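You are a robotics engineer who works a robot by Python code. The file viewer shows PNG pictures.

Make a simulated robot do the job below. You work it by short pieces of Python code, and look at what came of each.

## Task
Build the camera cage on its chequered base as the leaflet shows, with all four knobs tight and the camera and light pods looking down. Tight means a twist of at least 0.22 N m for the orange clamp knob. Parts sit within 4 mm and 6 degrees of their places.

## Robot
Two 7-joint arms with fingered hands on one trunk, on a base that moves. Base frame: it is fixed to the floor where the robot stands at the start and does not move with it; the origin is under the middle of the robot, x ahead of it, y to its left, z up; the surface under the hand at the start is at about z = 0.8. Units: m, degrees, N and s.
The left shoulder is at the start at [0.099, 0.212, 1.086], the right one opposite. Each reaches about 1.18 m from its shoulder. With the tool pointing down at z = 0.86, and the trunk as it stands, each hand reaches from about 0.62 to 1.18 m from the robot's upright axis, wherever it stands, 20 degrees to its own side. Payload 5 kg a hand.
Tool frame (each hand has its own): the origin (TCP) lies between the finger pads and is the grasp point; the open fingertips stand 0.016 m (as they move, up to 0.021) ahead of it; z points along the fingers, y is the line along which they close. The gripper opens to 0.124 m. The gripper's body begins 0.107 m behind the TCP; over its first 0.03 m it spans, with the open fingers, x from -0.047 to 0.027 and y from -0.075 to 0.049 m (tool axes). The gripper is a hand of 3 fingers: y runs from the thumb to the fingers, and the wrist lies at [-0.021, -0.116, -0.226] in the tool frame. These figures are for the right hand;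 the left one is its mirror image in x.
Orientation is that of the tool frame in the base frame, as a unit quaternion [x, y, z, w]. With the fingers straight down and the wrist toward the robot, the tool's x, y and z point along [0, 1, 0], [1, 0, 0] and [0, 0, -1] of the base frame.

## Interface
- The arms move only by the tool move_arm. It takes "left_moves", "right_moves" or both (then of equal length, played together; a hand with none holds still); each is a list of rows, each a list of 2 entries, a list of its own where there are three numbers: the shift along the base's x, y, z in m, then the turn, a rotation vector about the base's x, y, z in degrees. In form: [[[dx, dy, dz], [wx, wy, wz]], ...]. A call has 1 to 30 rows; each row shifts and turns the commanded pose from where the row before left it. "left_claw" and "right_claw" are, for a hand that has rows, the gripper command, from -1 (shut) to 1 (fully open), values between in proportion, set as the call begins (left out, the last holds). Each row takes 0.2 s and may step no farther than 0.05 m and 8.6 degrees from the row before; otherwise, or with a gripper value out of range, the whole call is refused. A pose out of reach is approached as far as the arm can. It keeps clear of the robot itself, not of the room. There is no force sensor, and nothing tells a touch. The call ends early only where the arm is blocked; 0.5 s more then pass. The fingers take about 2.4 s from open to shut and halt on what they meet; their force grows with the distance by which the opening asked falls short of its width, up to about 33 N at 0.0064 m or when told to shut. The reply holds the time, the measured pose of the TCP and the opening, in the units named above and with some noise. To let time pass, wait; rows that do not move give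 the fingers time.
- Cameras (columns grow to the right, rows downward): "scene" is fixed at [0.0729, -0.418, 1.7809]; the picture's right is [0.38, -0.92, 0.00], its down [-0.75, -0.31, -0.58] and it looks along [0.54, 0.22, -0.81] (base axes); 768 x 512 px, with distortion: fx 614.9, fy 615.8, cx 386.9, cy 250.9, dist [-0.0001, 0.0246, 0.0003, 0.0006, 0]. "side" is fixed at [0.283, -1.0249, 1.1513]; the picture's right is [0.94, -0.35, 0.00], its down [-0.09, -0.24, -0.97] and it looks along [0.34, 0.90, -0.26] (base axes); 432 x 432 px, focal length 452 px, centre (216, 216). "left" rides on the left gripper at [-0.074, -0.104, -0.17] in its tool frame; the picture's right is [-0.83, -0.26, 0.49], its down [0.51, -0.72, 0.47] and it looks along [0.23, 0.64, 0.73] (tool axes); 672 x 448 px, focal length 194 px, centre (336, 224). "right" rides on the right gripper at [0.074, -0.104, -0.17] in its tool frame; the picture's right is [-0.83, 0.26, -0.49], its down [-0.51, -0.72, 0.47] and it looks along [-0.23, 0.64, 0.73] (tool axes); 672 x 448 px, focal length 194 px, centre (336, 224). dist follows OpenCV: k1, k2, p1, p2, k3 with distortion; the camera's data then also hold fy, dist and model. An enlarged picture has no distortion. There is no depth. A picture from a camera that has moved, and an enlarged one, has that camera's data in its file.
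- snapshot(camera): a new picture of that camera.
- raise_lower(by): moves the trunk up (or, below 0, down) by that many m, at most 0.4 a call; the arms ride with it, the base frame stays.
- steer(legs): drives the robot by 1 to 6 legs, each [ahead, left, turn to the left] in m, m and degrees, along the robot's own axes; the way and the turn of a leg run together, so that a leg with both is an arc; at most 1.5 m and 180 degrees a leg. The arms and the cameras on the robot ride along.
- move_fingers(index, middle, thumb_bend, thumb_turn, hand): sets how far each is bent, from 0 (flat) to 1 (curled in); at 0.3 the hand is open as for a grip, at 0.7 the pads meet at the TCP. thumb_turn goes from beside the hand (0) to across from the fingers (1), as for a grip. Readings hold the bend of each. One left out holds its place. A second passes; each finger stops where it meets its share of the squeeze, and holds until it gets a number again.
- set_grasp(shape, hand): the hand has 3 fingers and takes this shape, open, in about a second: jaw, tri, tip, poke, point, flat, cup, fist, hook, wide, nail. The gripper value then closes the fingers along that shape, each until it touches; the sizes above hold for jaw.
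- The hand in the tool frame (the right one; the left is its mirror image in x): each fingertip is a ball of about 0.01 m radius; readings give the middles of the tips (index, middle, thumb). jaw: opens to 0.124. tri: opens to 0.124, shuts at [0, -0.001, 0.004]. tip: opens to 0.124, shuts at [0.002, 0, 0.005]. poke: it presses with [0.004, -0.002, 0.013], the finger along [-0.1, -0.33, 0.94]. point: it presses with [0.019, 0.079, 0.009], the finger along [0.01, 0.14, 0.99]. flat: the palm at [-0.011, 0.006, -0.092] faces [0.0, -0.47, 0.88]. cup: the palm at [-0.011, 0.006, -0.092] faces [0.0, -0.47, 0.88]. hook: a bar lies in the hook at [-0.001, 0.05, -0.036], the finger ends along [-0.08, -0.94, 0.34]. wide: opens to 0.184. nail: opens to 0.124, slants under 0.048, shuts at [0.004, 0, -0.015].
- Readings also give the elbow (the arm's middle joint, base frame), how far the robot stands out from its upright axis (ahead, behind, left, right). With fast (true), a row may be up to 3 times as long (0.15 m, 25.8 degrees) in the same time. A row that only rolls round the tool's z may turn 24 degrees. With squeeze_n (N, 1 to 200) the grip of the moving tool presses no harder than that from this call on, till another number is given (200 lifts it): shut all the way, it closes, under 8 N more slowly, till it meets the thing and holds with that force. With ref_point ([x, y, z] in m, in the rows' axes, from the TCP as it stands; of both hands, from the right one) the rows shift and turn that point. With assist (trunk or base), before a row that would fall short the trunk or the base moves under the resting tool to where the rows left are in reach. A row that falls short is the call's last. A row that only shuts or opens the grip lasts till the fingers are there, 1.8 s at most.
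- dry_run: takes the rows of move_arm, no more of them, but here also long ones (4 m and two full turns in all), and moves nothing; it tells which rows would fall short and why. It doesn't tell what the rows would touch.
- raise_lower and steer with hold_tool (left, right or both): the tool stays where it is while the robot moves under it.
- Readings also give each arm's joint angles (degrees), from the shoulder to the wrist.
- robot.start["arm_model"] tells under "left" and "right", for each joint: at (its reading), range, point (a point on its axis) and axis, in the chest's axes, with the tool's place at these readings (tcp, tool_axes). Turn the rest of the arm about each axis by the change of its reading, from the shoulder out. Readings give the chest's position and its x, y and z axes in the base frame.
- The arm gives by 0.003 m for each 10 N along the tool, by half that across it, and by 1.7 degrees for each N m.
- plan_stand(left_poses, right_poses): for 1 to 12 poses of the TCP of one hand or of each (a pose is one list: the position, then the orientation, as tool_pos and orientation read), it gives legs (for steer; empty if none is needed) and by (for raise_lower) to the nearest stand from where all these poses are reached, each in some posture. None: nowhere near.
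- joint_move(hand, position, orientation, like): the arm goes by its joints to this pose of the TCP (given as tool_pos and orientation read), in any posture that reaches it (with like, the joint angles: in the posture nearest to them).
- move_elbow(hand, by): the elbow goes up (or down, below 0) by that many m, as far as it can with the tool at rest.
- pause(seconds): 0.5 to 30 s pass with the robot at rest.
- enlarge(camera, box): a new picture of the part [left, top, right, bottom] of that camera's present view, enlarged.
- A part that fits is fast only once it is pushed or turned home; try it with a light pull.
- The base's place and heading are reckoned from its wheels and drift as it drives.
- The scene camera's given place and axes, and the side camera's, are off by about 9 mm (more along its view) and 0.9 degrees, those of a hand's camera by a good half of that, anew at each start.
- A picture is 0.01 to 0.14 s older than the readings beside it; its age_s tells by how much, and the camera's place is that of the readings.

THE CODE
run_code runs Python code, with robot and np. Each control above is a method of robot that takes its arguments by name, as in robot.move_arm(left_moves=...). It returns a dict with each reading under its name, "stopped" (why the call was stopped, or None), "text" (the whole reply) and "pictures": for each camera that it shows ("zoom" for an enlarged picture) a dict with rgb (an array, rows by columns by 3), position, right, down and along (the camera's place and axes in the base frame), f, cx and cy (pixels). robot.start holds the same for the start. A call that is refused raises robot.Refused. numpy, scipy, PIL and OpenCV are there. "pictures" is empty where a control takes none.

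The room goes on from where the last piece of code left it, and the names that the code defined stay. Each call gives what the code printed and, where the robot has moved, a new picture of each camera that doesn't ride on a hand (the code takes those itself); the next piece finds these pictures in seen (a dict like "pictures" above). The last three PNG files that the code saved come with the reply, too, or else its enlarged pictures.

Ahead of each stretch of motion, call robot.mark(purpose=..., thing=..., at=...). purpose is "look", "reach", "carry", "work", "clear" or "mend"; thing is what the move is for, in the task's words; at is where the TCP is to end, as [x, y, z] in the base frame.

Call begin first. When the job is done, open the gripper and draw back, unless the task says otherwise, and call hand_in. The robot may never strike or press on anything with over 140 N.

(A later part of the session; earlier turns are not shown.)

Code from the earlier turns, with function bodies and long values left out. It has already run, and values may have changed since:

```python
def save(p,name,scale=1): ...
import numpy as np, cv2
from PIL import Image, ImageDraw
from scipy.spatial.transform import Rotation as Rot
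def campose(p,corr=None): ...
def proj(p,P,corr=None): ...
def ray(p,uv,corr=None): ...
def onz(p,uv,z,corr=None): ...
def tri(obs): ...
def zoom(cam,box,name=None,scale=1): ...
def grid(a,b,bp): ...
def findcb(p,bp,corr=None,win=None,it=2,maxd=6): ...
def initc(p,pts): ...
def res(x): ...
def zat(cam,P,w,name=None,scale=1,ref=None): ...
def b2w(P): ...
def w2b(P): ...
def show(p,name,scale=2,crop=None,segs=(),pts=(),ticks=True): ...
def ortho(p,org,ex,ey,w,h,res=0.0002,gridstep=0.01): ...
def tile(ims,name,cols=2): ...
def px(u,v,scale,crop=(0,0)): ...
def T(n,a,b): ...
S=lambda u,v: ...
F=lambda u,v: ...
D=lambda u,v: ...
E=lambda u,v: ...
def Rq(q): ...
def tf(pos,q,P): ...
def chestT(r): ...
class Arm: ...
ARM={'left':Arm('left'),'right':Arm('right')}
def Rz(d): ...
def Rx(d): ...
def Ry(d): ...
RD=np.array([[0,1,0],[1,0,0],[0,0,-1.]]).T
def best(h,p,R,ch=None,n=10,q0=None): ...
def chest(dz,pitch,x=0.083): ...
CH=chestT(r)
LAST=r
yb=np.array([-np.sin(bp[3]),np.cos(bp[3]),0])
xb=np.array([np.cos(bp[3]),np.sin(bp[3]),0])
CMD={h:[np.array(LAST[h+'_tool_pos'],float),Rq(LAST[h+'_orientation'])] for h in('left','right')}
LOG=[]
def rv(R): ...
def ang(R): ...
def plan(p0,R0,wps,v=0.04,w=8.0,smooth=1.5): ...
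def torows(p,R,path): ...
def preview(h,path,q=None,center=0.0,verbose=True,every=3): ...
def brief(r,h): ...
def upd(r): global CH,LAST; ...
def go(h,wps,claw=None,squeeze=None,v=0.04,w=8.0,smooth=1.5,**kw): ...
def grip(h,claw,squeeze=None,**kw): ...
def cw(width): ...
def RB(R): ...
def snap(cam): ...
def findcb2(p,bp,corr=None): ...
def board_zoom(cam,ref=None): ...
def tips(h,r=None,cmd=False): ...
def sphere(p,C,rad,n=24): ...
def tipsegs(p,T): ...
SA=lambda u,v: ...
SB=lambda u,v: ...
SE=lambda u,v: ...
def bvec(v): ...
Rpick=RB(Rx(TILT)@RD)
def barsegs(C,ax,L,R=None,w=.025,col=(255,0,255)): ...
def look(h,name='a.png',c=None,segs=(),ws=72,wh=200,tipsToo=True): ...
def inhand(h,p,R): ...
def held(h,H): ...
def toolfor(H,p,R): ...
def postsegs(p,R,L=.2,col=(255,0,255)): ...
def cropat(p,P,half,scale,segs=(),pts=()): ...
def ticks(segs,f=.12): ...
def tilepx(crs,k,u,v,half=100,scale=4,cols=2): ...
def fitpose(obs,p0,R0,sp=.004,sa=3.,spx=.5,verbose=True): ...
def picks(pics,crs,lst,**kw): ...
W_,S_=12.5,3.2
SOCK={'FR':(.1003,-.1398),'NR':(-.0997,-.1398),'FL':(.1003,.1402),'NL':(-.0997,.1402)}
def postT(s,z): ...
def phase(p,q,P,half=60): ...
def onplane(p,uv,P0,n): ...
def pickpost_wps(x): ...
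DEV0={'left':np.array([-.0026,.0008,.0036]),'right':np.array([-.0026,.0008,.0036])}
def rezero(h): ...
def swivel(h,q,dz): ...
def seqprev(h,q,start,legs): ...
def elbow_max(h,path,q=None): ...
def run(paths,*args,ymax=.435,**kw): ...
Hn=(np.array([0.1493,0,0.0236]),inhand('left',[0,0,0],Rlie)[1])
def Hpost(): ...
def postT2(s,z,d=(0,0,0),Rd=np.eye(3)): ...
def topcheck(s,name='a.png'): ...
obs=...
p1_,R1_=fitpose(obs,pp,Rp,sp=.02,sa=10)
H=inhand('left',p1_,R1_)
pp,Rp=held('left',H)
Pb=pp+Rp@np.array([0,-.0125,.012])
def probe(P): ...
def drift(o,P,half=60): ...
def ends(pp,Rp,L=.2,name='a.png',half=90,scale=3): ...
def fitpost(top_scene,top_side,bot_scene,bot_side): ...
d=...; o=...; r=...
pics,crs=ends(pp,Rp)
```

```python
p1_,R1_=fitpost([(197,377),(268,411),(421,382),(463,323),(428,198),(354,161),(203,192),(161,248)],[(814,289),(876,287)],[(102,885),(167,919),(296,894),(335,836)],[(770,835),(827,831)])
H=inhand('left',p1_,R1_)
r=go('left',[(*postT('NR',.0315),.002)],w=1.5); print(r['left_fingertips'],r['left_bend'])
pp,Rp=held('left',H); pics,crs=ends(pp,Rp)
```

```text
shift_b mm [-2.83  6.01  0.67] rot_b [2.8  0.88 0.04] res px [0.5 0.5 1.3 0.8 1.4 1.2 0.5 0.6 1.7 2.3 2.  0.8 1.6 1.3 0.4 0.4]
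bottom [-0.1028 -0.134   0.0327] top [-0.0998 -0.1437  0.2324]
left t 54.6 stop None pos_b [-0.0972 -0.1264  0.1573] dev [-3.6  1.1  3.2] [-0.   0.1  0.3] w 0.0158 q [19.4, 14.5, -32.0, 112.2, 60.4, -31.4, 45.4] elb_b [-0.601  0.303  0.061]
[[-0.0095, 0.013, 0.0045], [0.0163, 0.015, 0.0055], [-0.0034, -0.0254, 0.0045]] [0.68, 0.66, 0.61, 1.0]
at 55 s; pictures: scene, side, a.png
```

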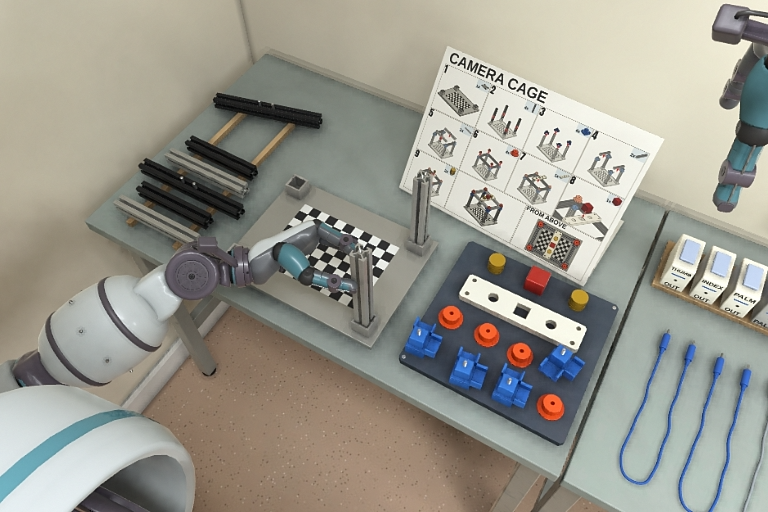

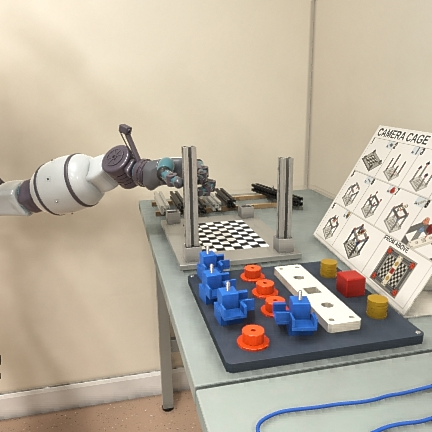

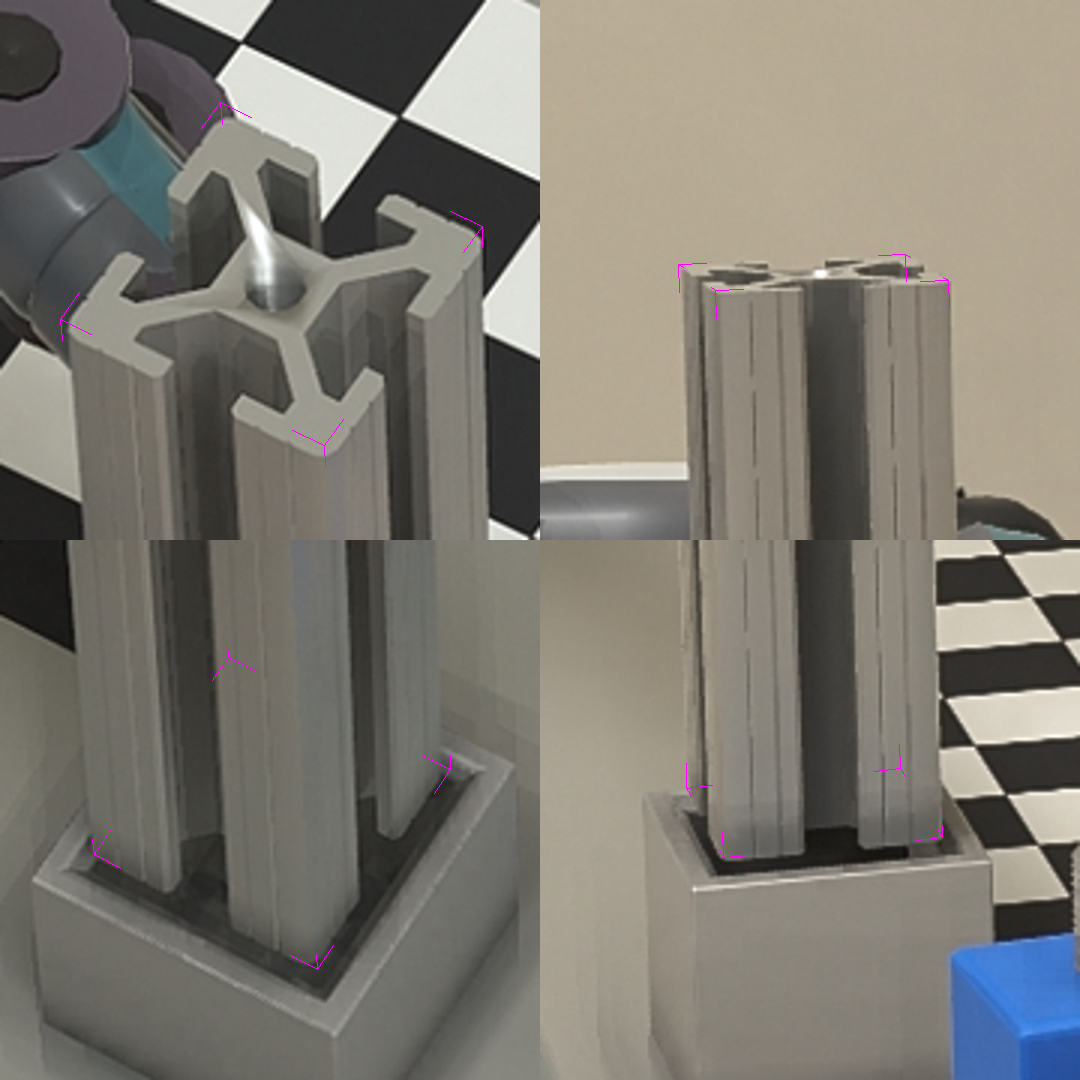

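```python
def topdrop(t0,P,dz):
    """actual move of the patch at P (side camera), expecting dz"""
    t1=zat('side',P+[0,0,dz],72); f=lambda z:cv2.cvtColor(z['rgb'],cv2.COLOR_RGB2GRAY).astype(np.float32)
    u=proj(t0,P).astype(int); A_=f(t0)[u[1]-12:u[1]+30,u[0]-36:u[0]+36]
    m=cv2.matchTemplate(f(t1),A_,cv2.TM_CCOEFF_NORMED); _,mx,_,l=cv2.minMaxLoc(m)
    X0=onplane(t0,u.astype(float),P,yb); X1=onplane(t1,np.array([l[0]+36.,l[1]+12.]),P,yb)
    return w2b(X1)-w2b(X0),mx
Pt=pp+Rp[:,2]*.2; t0=zat('side',Pt,72)
robot.mark(purpose='carry',thing='second post',at=postT('NR',0)[0].tolist())
r=go('left',[(*postT('NR',.023),.004)],smooth=1); d,mx=topdrop(t0,Pt,-.0085); print(d,mx)
if d[2]<-.006:
    r=go('left',[(*postT('NR',-.002),.007)]); print(topdrop(t0,Pt,-.031))
pics,crs=topcheck('NR')
```

```text
left t 55.7 stop None pos_b [-0.0974 -0.1267  0.1492] dev [-3.9  0.8  3.6] [-0.   0.1  0.3] w 0.0158 q [19.3, 14.8, -32.4, 111.3, 61.6, -30.5, 44.2] elb_b [-0.603  0.305  0.064]
[ 0.0006  0.     -0.0075] 0.9509249925613403
left t 57.4 stop None pos_b [-0.0964 -0.1264  0.126 ] dev [-2.8  1.   5.4] [-0.1  0.2  0.3] w 0.0158 q [19.4, 15.8, -33.9, 108.7, 65.8, -27.5, 39.9] elb_b [-0.601  0.31   0.063]
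(array([ 0.0006,  0.    , -0.0309]), 0.9067335724830627)
at 57 s; pictures: scene, side, a.png
```

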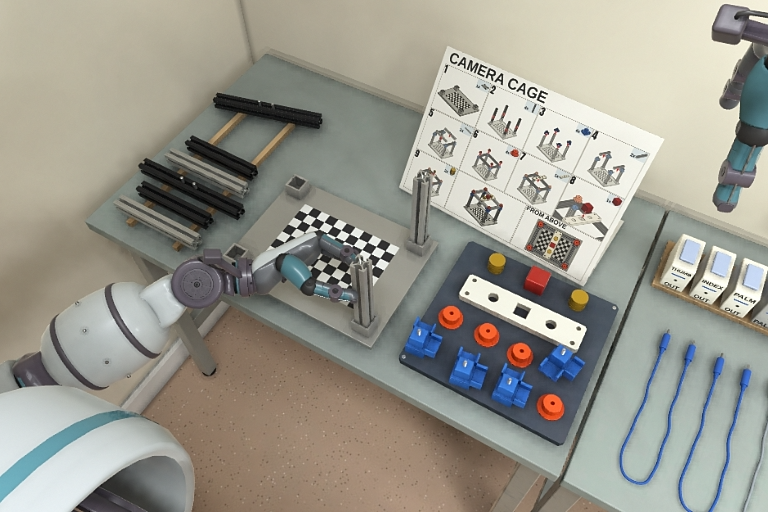

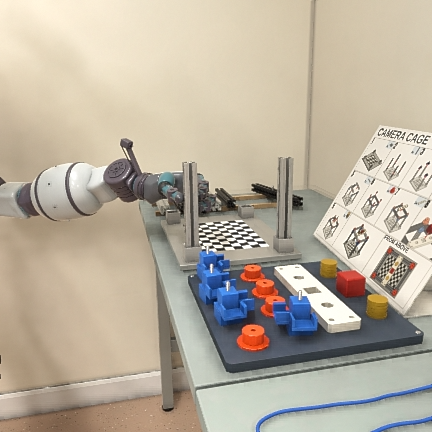

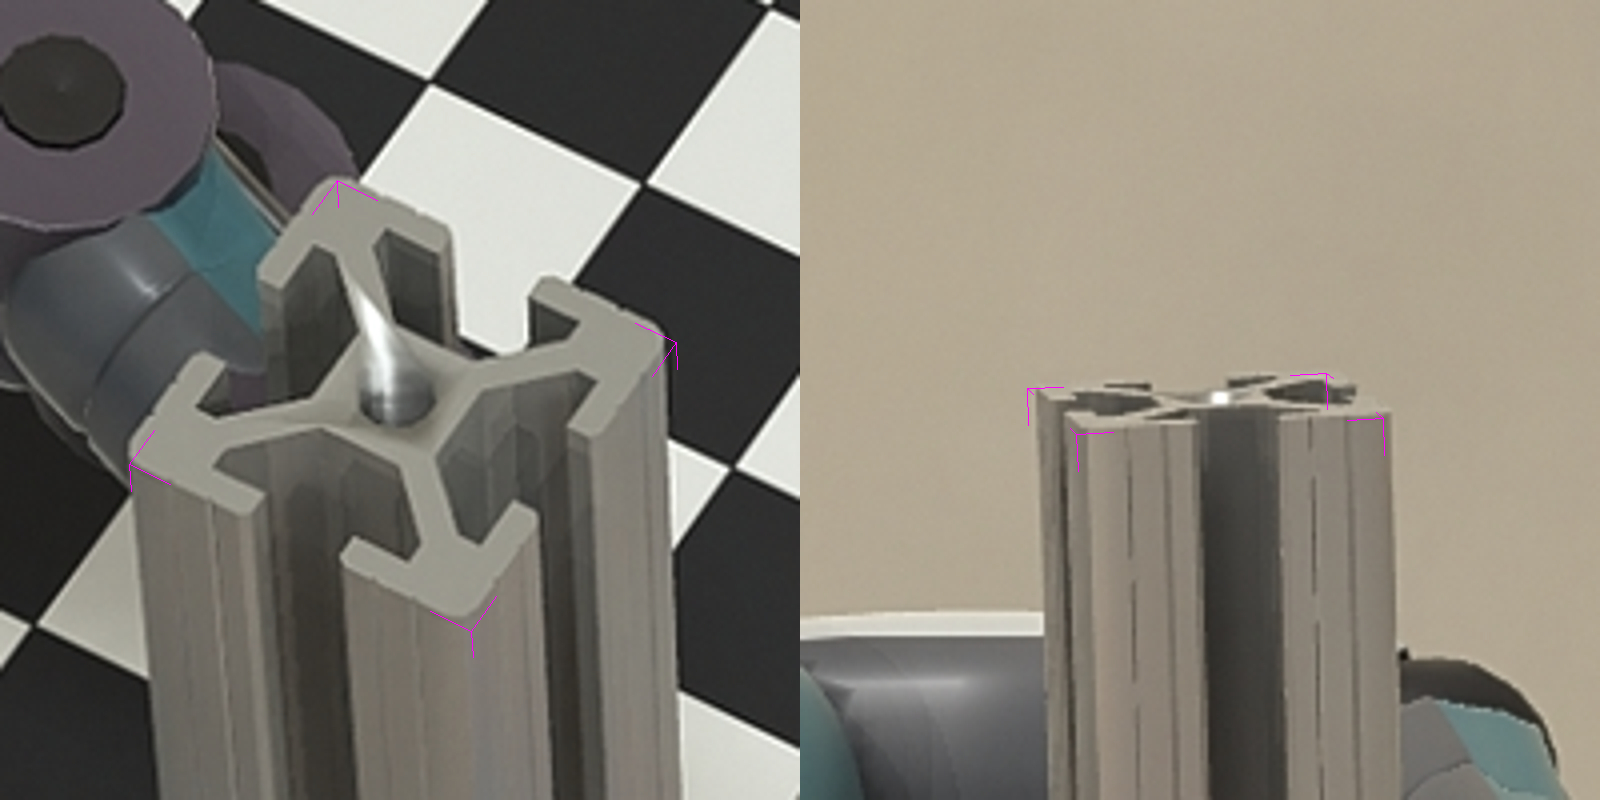

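```python
p0=CMD['left'][0]; pe=p0+bvec([-.003,.045,.02])
robot.mark(purpose='clear',thing='second post',at=pe.tolist())
r=go('left',[(p0+bvec([-.003,.003,.002]),None,.004),(pe,None,.025)],claw=cw(.036))
def posture(h,p,R,f,q0=None):
    """IK with the elbow swivelled till f(elbow in board axes)=0"""
    a=ARM[h]; q=np.radians(LAST[h+'_joint angles']) if q0 is None else q0
    for pp_,RR in plan(*a.fk(q),[(p,R)],v=.03,w=5): q,e=a.ik(pp_,RR,q,CH,n=15)
    for _ in range(400):
        pp_,Rt,P,Ax=a.fk(q,CH,True); err=f(w2b(P[3]))
        if abs(err)<.003: break
        J=np.vstack([np.cross(Ax,pp_-P).T,Ax.T]); n=np.linalg.svd(J)[2][-1]
        g=f(w2b(a.fk(q+n*1e-3,CH,True)[2][3]))-err
        q,e=a.ik(p,R,q-n*np.sign(g*err)*.012,CH,n=5)
    return q
def jprev(h,q1,n=8):
    q0=np.radians(LAST[h+'_joint angles'])
    for s_ in np.linspace(0,1,n):
        p,R,P,_=ARM[h].fk(q0+(q1-q0)*s_,CH,True); print(np.round(w2b(p),3),'elb',np.round(w2b(P[3]),2),'wr',np.round(w2b(P[5]),2))
def jgo(h,p,R,q):
    r=robot.joint_move(hand=h,position=(np.asarray(p)+DEV0[h]).tolist(),orientation=Rot.from_matrix(R).as_quat().tolist(),like=np.degrees(q).tolist()); upd(r)
    CMD[h]=[np.array(p),R]; brief(r,h)
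    if r['stopped']: print(r['text']); raise RuntimeError('stopped')
    return r
hov=b2w([.0404,.28,.075])
q1=posture('left',hov,Rpick,lambda e:e[1]-.36); print(np.degrees(q1)); jprev('left',q1)
s6=zoom('scene',[105,125,275,255]); ortho(s6,b2w([-.01,.3306,.024]),-yb,xb,.3,.26,.0003).save('a.png')
print(np.mean([np.array(l[3]['left_tool_pos'])-l[1] for l in LOG[-12:] if l[0]=='left'],0))
```

```text
left t 58.8 stop None pos_b [-0.0996 -0.0817  0.1436] dev [-3.1  0.8  3. ] [-0.   0.1  0.3] w 0.0386 q [19.3, 20.3, -31.4, 112.1, 69.3, -28.9, 40.7] elb_b [-0.61   0.349  0.077]
[ 36.7532  18.6741 -14.6719 104.062   13.6294 -83.5054   9.4513]
[-0.099 -0.081  0.145] elb [-0.61  0.35  0.08] wr [-0.22  0.14  0.15]
[-0.076 -0.059  0.12 ] elb [-0.59  0.35  0.08] wr [-0.19  0.16  0.17]
[-0.05  -0.025  0.096] elb [-0.57  0.35  0.08] wr [-0.17  0.18  0.19]
[-0.022  0.021  0.076] elb [-0.55  0.35  0.09] wr [-0.15  0.2   0.21]
[0.003 0.078 0.063] elb [-0.53  0.36  0.09] wr [-0.13  0.22  0.23]
[0.024 0.142 0.058] elb [-0.51  0.36  0.1 ] wr [-0.11  0.24  0.25]
[0.037 0.211 0.062] elb [-0.49  0.36  0.11] wr [-0.09  0.26  0.28]
[0.04  0.28  0.075] elb [-0.47  0.36  0.12] wr [-0.08  0.28  0.3 ]
[-0.003   0.001   0.0049]
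at 59 s; pictures: scene, side, a.png
```

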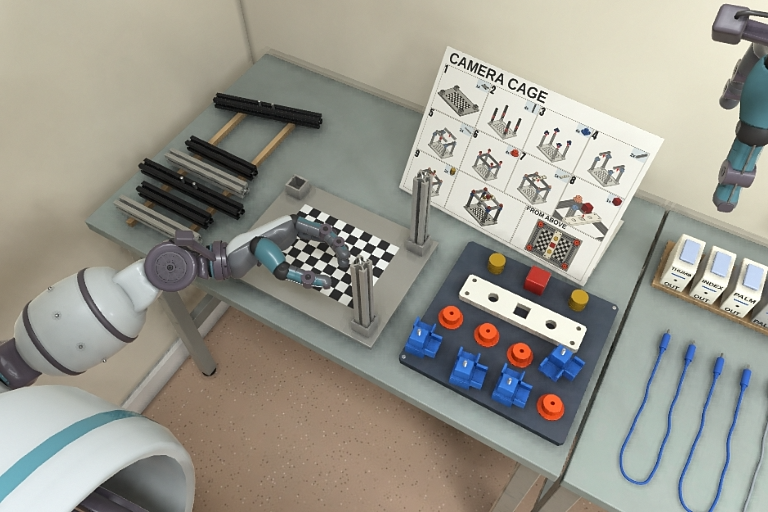

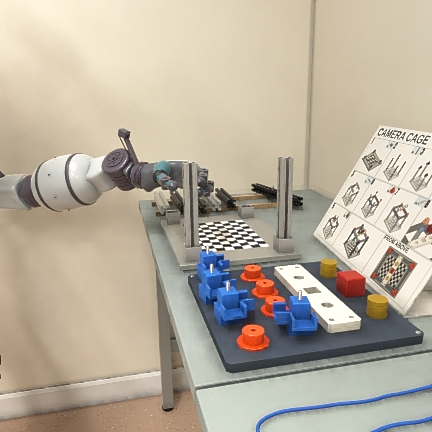

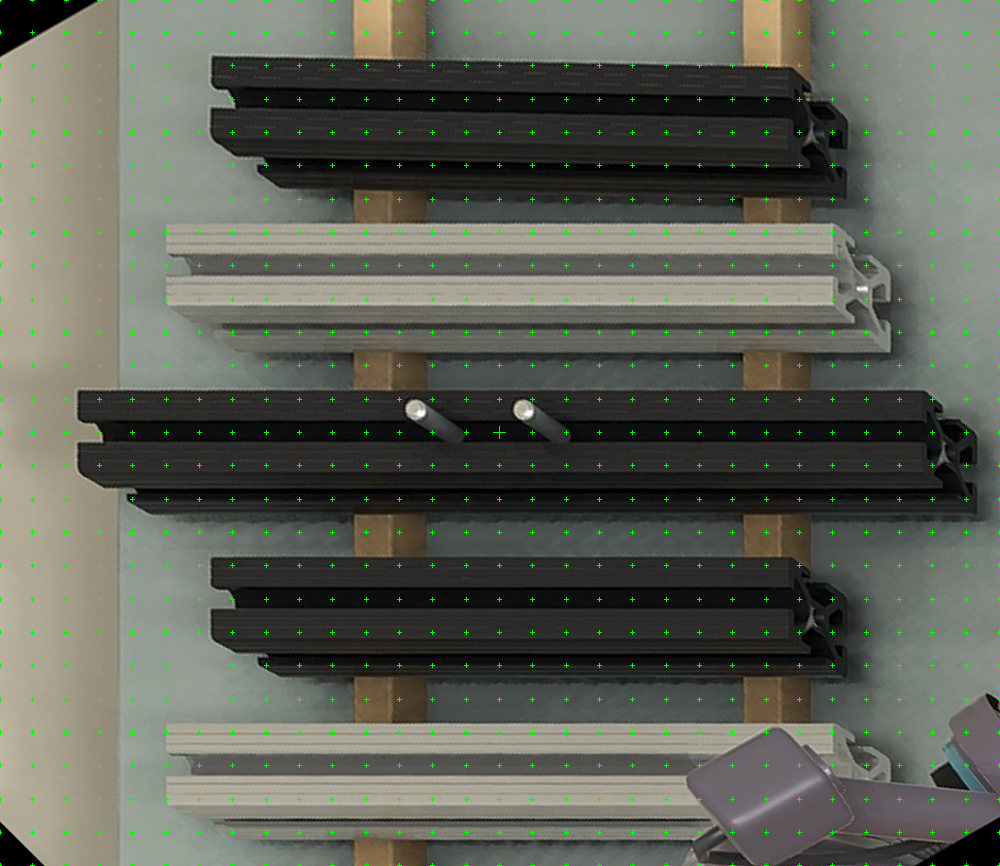

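```python
hov=b2w([.0404,.28,.10]); q1=posture('left',hov,Rpick,lambda e:e[1]-.35)
robot.mark(purpose='reach',thing='third post',at=b2w([.0424,.28,.020]).tolist())
r=jgo('left',hov,Rpick,q1)
r=go('left',[(b2w([.0404,.28,.045]),Rpick,.025),(b2w([.0404,.28,.030]),Rpick,.008)],claw=cw(.029)); print(r['left_fingertips'])
a,b,e=look('left')
```

```text
left t 61.5 stop None pos_b [0.0363 0.281  0.1037] dev [-3.9  1.5  3.7] [-0.2  0.1  0. ] w 0.0378 q [38.3, 19.3, -14.6, 105.9, 14.7, -86.7, 10.0] elb_b [-0.461  0.364  0.126]
left t 63.1 stop None pos_b [0.0389 0.2793 0.0353] dev [-1.6 -0.5  5.3] [-0.2  0.1  0. ] w 0.0311 q [34.5, 18.8, -15.4, 101.4, 12.9, -78.7, 9.8] elb_b [-0.487  0.361  0.108]
[[-0.0082, 0.0241, 0.0058], [0.0144, 0.0241, 0.0051], [0.0003, -0.0252, 0.0032]]
at 63 s; pictures: scene, side, a.png
```

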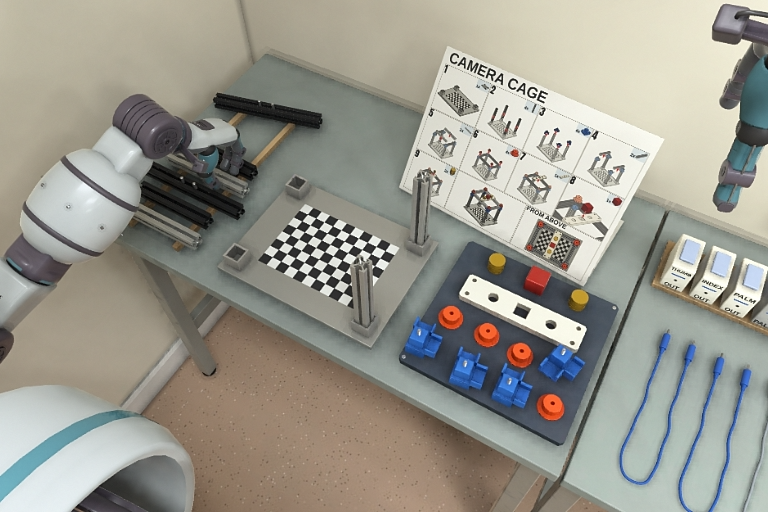

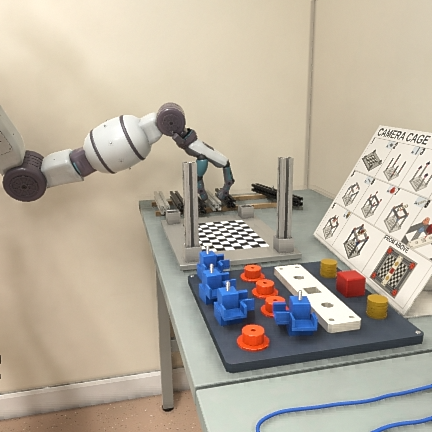

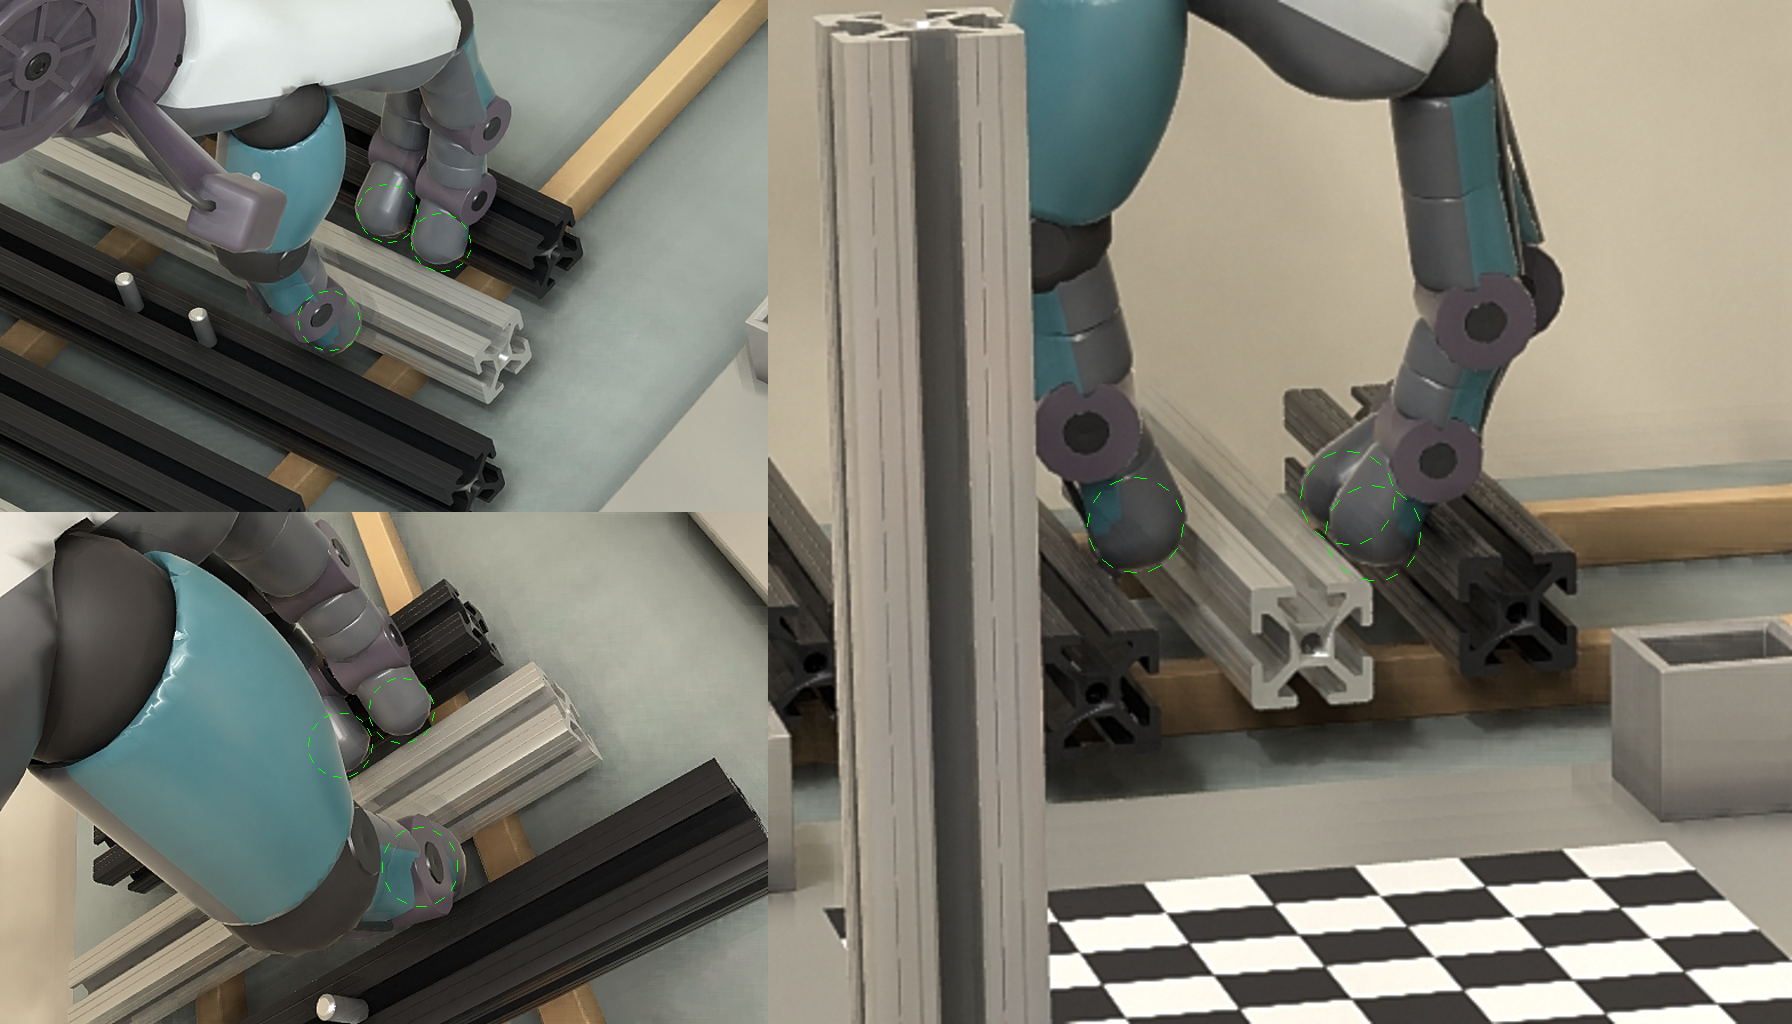

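```python
r=robot.move_fingers(index=0.52,middle=0.52,hand='left'); upd(r); print(r['left_fingertips'])
r=go('left',[(b2w([.0425,.28,.0195]),Rpick,.005)],claw=cw(.027)); print(r['left_fingertips'])
r=grip('left',-1,squeeze=12); print(r['left_fingertips'])
H=Hpost(); pp,Rp=held('left',H)
def look(h,name='a.png',c=None,segs=(),ws=72,wh=200,tipsToo=True,k=.72):
    Tp=tips(h,cmd=True); c=Tp.mean(0) if c is None else c
    a=zat('scene',c,128); b=zat('side',c,ws); e=zat(h,c,wh)
    sg=lambda p:(tipsegs(p,Tp) if tipsToo else [])+list(segs)
    T_=Image.new('RGB',(int(1792*k),int(1024*k))); T_.paste(show(a,None,k,segs=sg(a)),(0,0)); T_.paste(show(e,None,k*768/672,segs=sg(e)),(0,int(512*k))); T_.paste(show(b,None,k*1024/432,segs=sg(b)),(int(768*k),0)); T_.save(name)
    return a,b,e
a,b,e=look('left',segs=ticks(postsegs(pp,Rp)))
```

```text
[[-0.0083, 0.0371, 0.0042], [0.0152, 0.0365, 0.0049], [0.0004, -0.026, 0.0029]]
left t 66.0 stop None pos_b [0.0405 0.2803 0.0277] dev [-2.   0.6  8.2] [-0.  -0.7 -0. ] w 0.0337 q [34.1, 18.7, -15.5, 100.7, 12.4, -77.0, 9.8] elb_b [-0.49   0.361  0.109]
[[-0.0088, 0.0259, 0.0042], [0.0157, 0.0271, 0.0035], [0.0002, -0.0186, 0.002]]
left t 66.7 stop None pos_b [0.0406 0.2802 0.0279] dev [-1.9  0.5  8.4] [-0.1 -0.9  0.1] w 0.0282 q [34.1, 18.7, -15.5, 100.7, 12.5, -77.0, 9.8] elb_b [-0.49   0.361  0.109]
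[[-0.0092, 0.0252, 0.004], [0.0162, 0.0244, 0.0032], [-0.0017, -0.0159, 0.0018]]
at 67 s; pictures: scene, side, a.png
```

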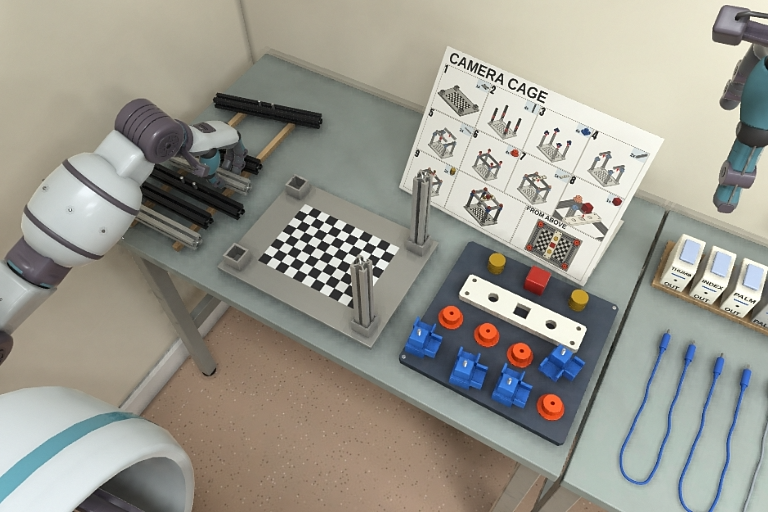

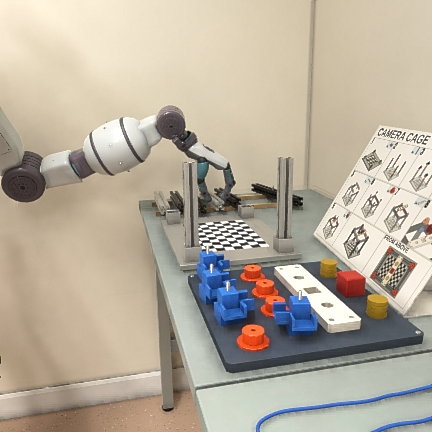

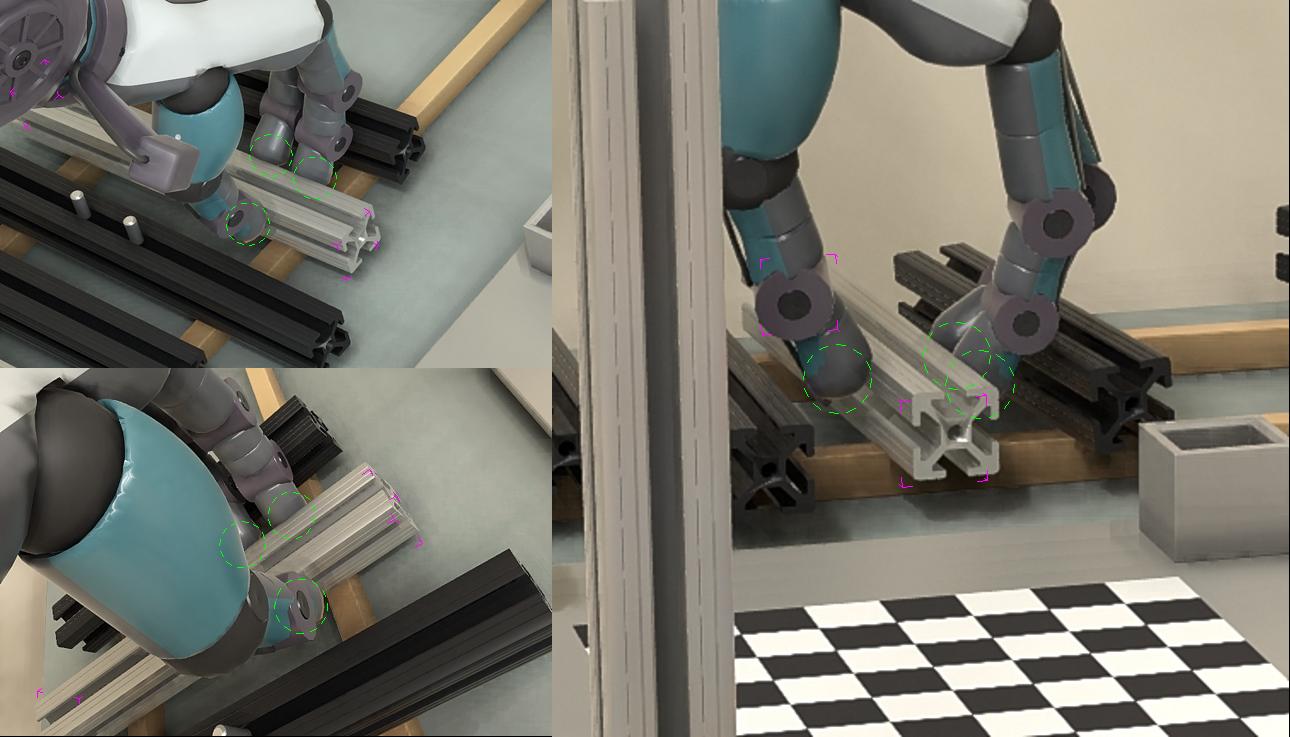

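```python
r=go('left',[(b2w([.0365,.28,.0185]),Rpick,.003)],claw=-1,squeeze=2); print(r['left_fingertips'])
r=grip('left',-1,squeeze=12); print(r['left_fingertips'])
H=Hpost(); pp,Rp=held('left',H)
a,b,e=look('left',segs=ticks(postsegs(pp,Rp)))
```

```text
left t 68.0 stop None pos_b [0.0333 0.2788 0.0268] dev [-3.3 -0.8  8.3] [-0.  -0.8 -0.1] w 0.0283 q [33.4, 18.9, -15.4, 101.7, 12.5, -77.2, 9.9] elb_b [-0.496  0.361  0.104]
[[-0.008, 0.0244, 0.0051], [0.0163, 0.0262, 0.0057], [-0.0005, -0.0191, 0.0036]]
left t 68.7 stop None pos_b [0.0331 0.2789 0.0264] dev [-3.5 -0.7  7.9] [-0.  -0.8 -0.1] w 0.0277 q [33.3, 19.0, -15.4, 101.7, 12.5, -77.2, 9.9] elb_b [-0.496  0.361  0.104]
[[-0.009, 0.0243, 0.0044], [0.0159, 0.0251, 0.0042], [0.0, -0.0165, 0.0034]]
at 69 s; pictures: scene, side, a.png
```

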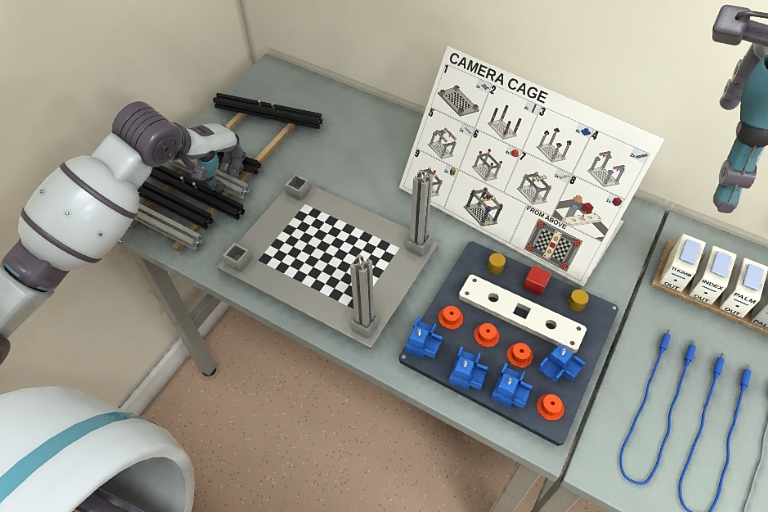

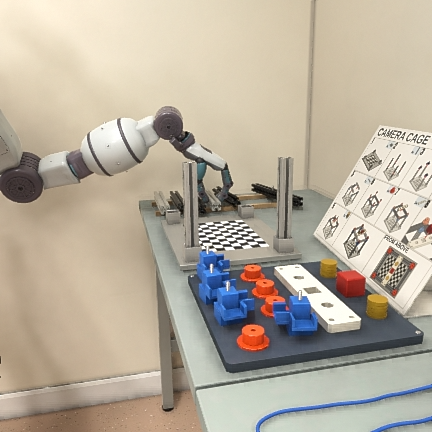

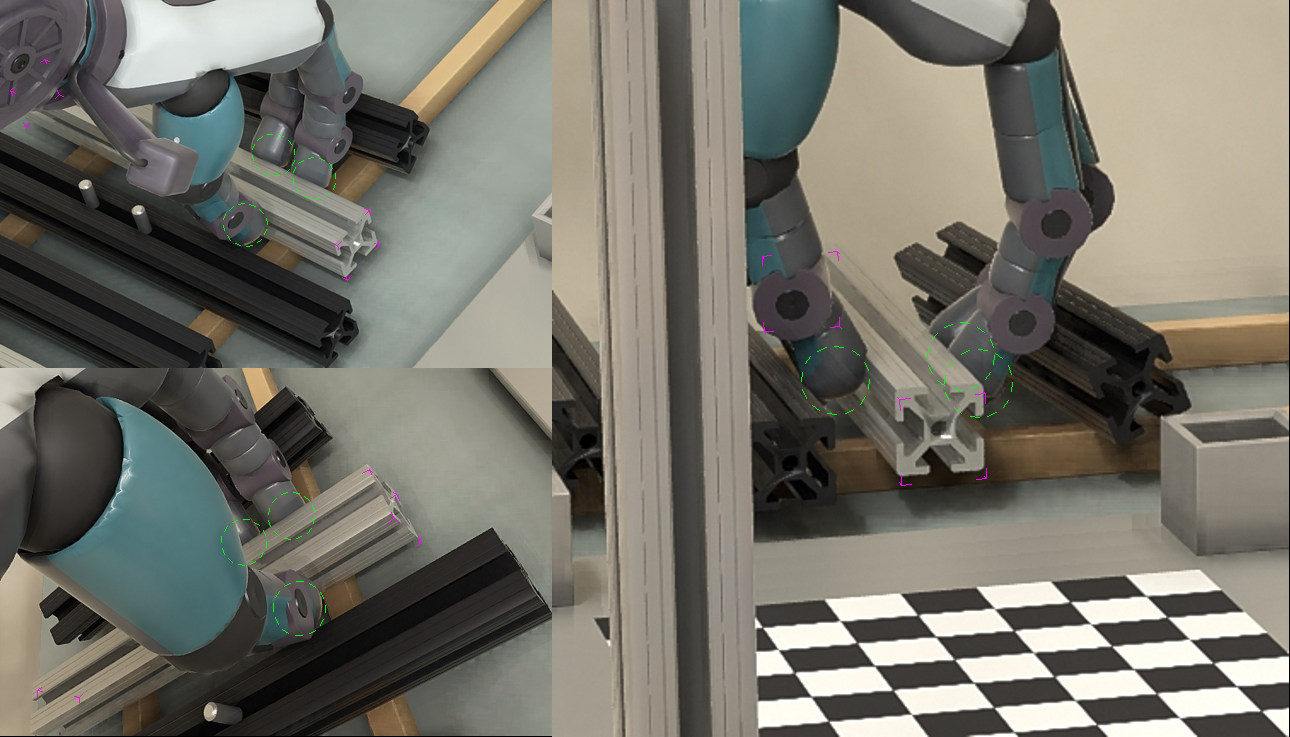

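```python
robot.mark(purpose='mend',thing='third post',at=b2w([.042,.28,.019]).tolist())
r=go('left',[(b2w([.040,.28,.029]),Rpick,.006),(b2w([.041,.28,.029]),Rpick,.006,1.2),(b2w([.0415,.28,.019]),Rpick,.005)],claw=cw(.027),smooth=1); print(r['left_fingertips'])
a,b,e=look('left')
```

```text
left t 70.6 stop None pos_b [0.0376 0.2787 0.0272] dev [-4.1 -0.8  8.2] [-0.1 -0.4  0.2] w 0.0278 q [34.0, 18.7, -15.5, 100.9, 12.4, -77.3, 9.9] elb_b [-0.491  0.359  0.107]
[[-0.009, 0.0243, 0.0044], [0.0161, 0.0244, 0.0027], [0.0003, -0.0182, 0.0032]]
at 71 s; pictures: scene, side, a.png
```

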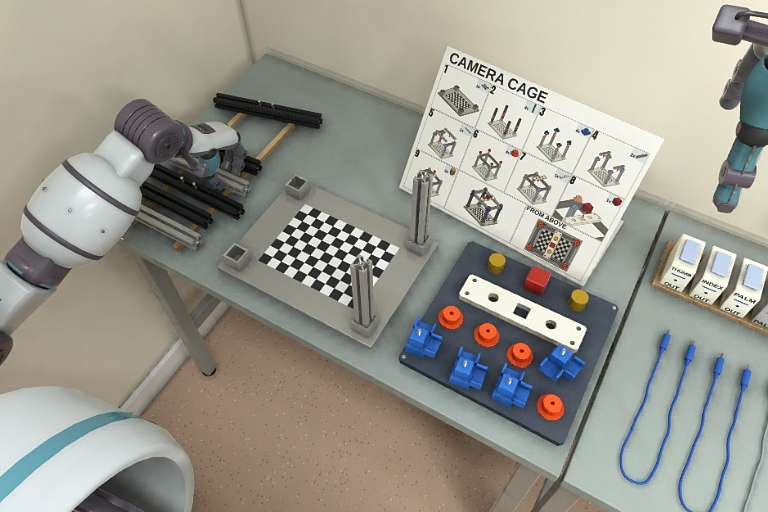

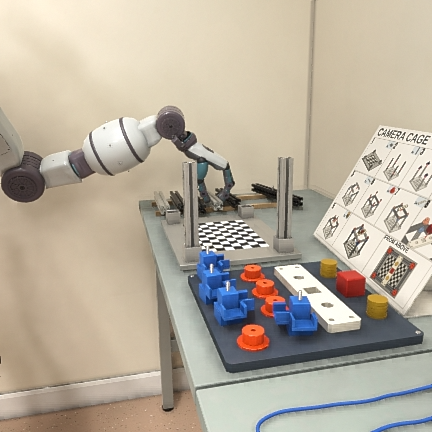

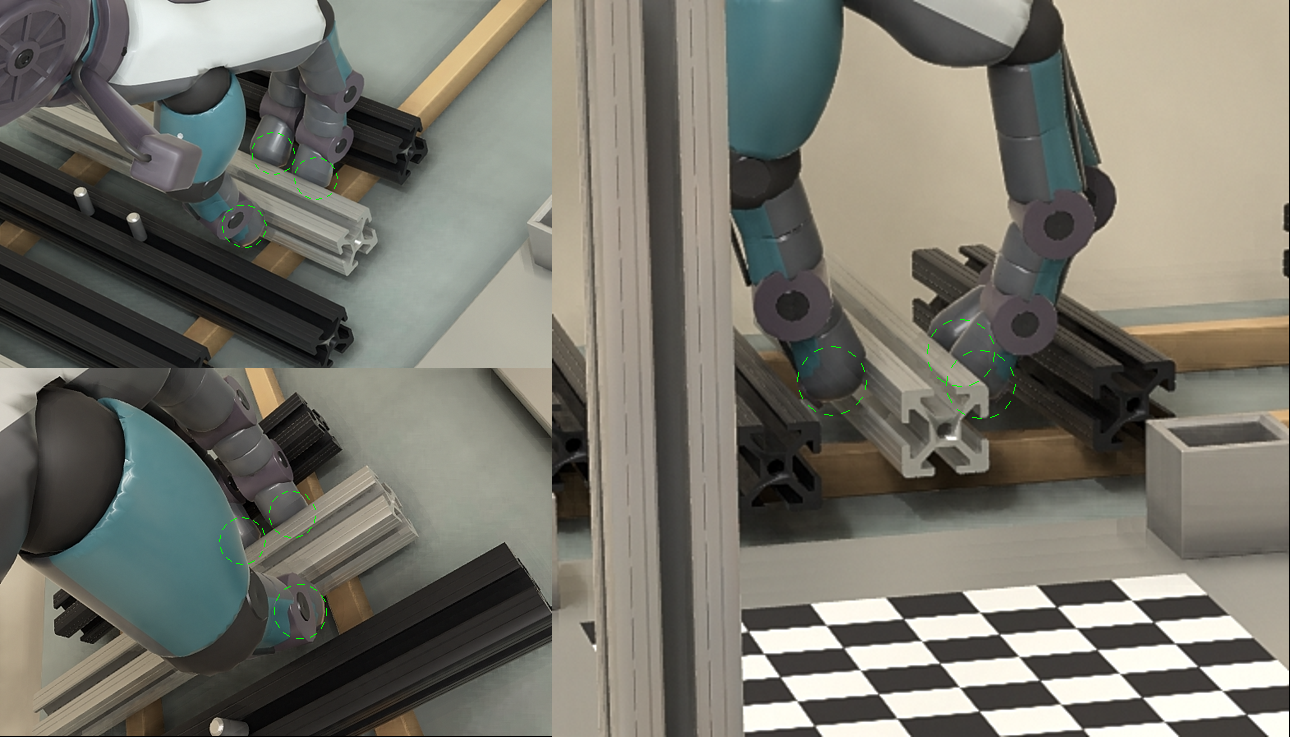

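```python
r=go('left',[(b2w([.0415,.28,.026]),Rpick,.007)],smooth=1)
r=robot.move_fingers(index=0.44,middle=0.44,hand='left'); upd(r); print(r['left_fingertips'])
r=go('left',[(b2w([.0415,.28,.0262]),Rpick,.005,2),(b2w([.042,.28,.0185]),Rpick,.005)],claw=cw(.028),smooth=1); print(r['left_fingertips'])
a,b,e=look('left')
```

```text
left t 71.5 stop None pos_b [0.0392 0.28   0.0299] dev [-2.3  0.3  3.9] [-0.1 -0.1  0.2] w 0.0268 q [34.4, 18.7, -15.5, 101.0, 12.7, -78.1, 9.8] elb_b [-0.49   0.359  0.11 ]
[[-0.0067, 0.0466, 0.0046], [0.0156, 0.0452, 0.0057], [0.0001, -0.0179, 0.0033]]
left t 75.1 stop None pos_b [0.0388 0.2802 0.0216] dev [-3.2  0.6  3.1] [-0.   0.1  0. ] w 0.0288 q [34.1, 18.7, -15.6, 100.3, 12.7, -77.2, 9.7] elb_b [-0.489  0.358  0.109]
[[-0.008, 0.0242, 0.0047], [0.0149, 0.0238, 0.0052], [-0.0002, -0.024, 0.0037]]
at 75 s; pictures: scene, side, a.png
```

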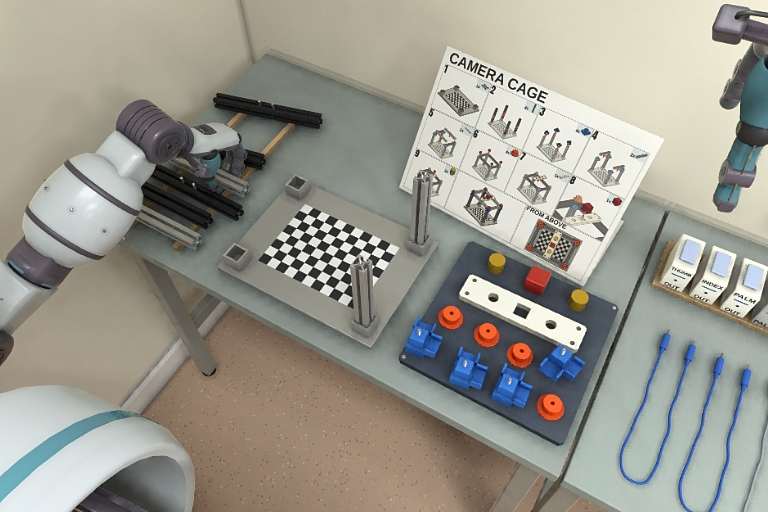

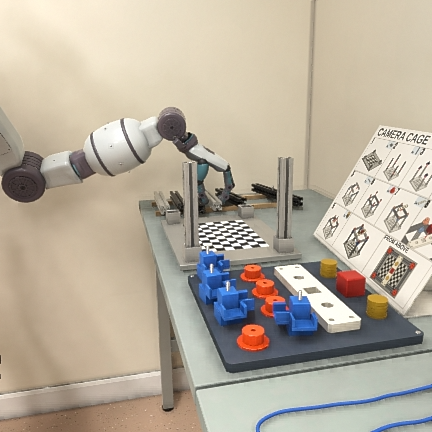

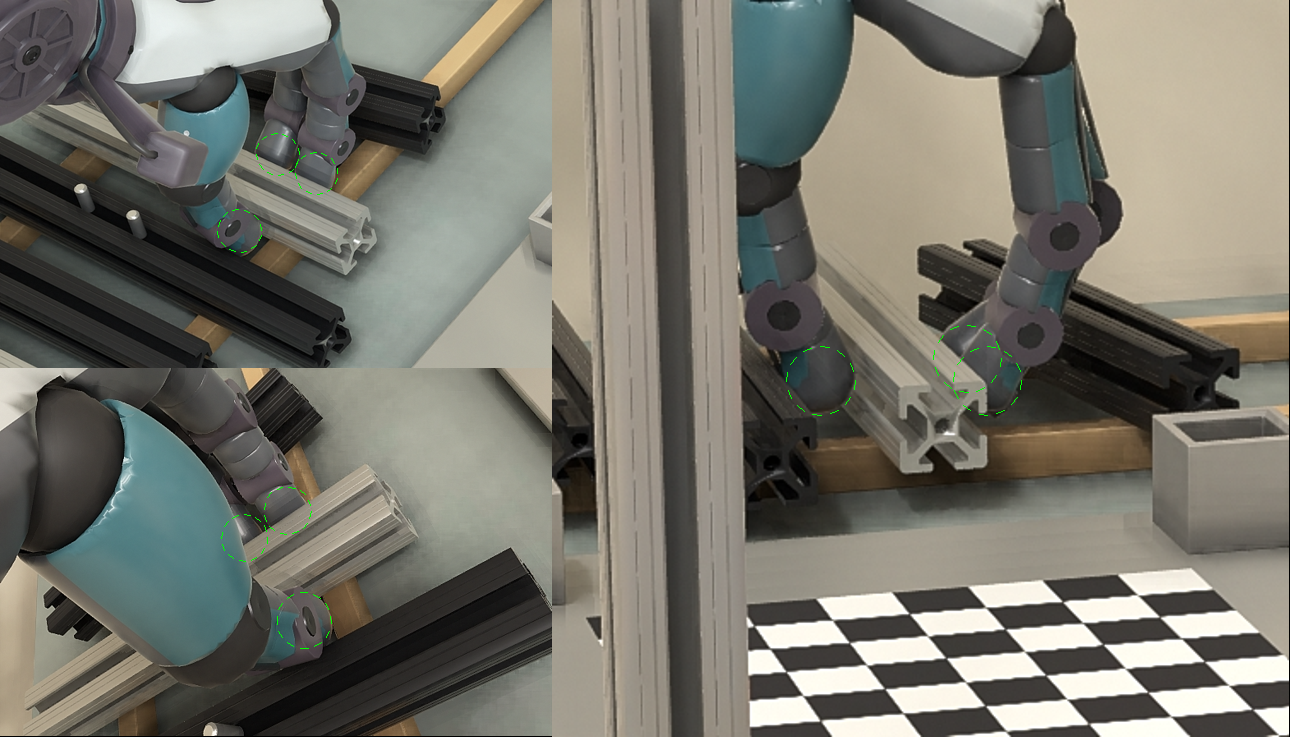

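```python
r=grip('left',-1,squeeze=12); print(r['left_fingertips'])
Hn=(np.array([0.1493,0,0.0215]),Hn[1]); H=Hpost()
SOCK['FL']=(.1002,.1401); SOCK['NL']=(-.1,.14)
pT,RT=postT('FL',.038); p0=CMD['left'][0]
wps=[(p0+bvec([0,-.005,.055]),Rpick,.025),(b2w([.07,.21,.18]),RB(Rx(-35)@RD)),(pT+bvec([0,.005,.02]),RT),(pT,RT,.015)]
path=plan(*CMD['left'],wps); print(elbow_max('left',path)); print(min(w2b(p+R@H[0])[2] for p,R in path[2:-3])); preview('left',path,every=5)
robot.mark(purpose='carry',thing='third post',at=pT.tolist())
r=run({'left':path}); print(r['left_fingertips'])
H=Hpost(); pp,Rp=held('left',H); pics,crs=ends(pp,Rp)
```

```text
left t 76.1 stop None pos_b [0.0388 0.2804 0.0212] dev [-3.1  0.8  2.7] [-0.   0.1  0. ] w 0.0221 q [34.0, 18.7, -15.6, 100.3, 12.7, -77.1, 9.7] elb_b [-0.489  0.36   0.109]
[[-0.008, 0.0197, 0.0051], [0.0155, 0.02, 0.0052], [0.0004, -0.0208, 0.0035]]
0.38949945100025235
0.052439646783662974
0 [ 35  19 -16 100  13 -78  10] e0.000 elb [-0.49  0.36  0.11] wr [-0.07  0.28  0.25]
5 [ 40  14  -6 102  31 -86  12] e0.000 elb [-0.44  0.33  0.12] wr [-0.06  0.33  0.34]
10 [ 41   5   9  93  55 -84  15] e0.000 elb [-0.42  0.27  0.11] wr [-0.03  0.39  0.3 ]
15 [ 41  -4  18  82  71 -80  13] e0.000 elb [-0.41  0.2   0.11] wr [-0.02  0.38  0.19]
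16 [ 41  -4  18  82  71 -79  13] e0.000 elb [-0.41  0.2   0.11] wr [-0.02  0.38  0.19]
left t 79.9 stop None pos_b [0.0999 0.1487 0.1925] dev [-0.7  0.3  3.9] [-0.   0.2 -0.1] w 0.0216 q [38.4, 13.5, -4.0, 82.1, 91.1, -60.4, 16.3] elb_b [-0.449  0.33   0.114]
[[-0.0089, 0.0191, 0.0033], [0.0155, 0.02, 0.0052], [0.0004, -0.0208, 0.0035]]
at 80 s; pictures: scene, side, a.png
```

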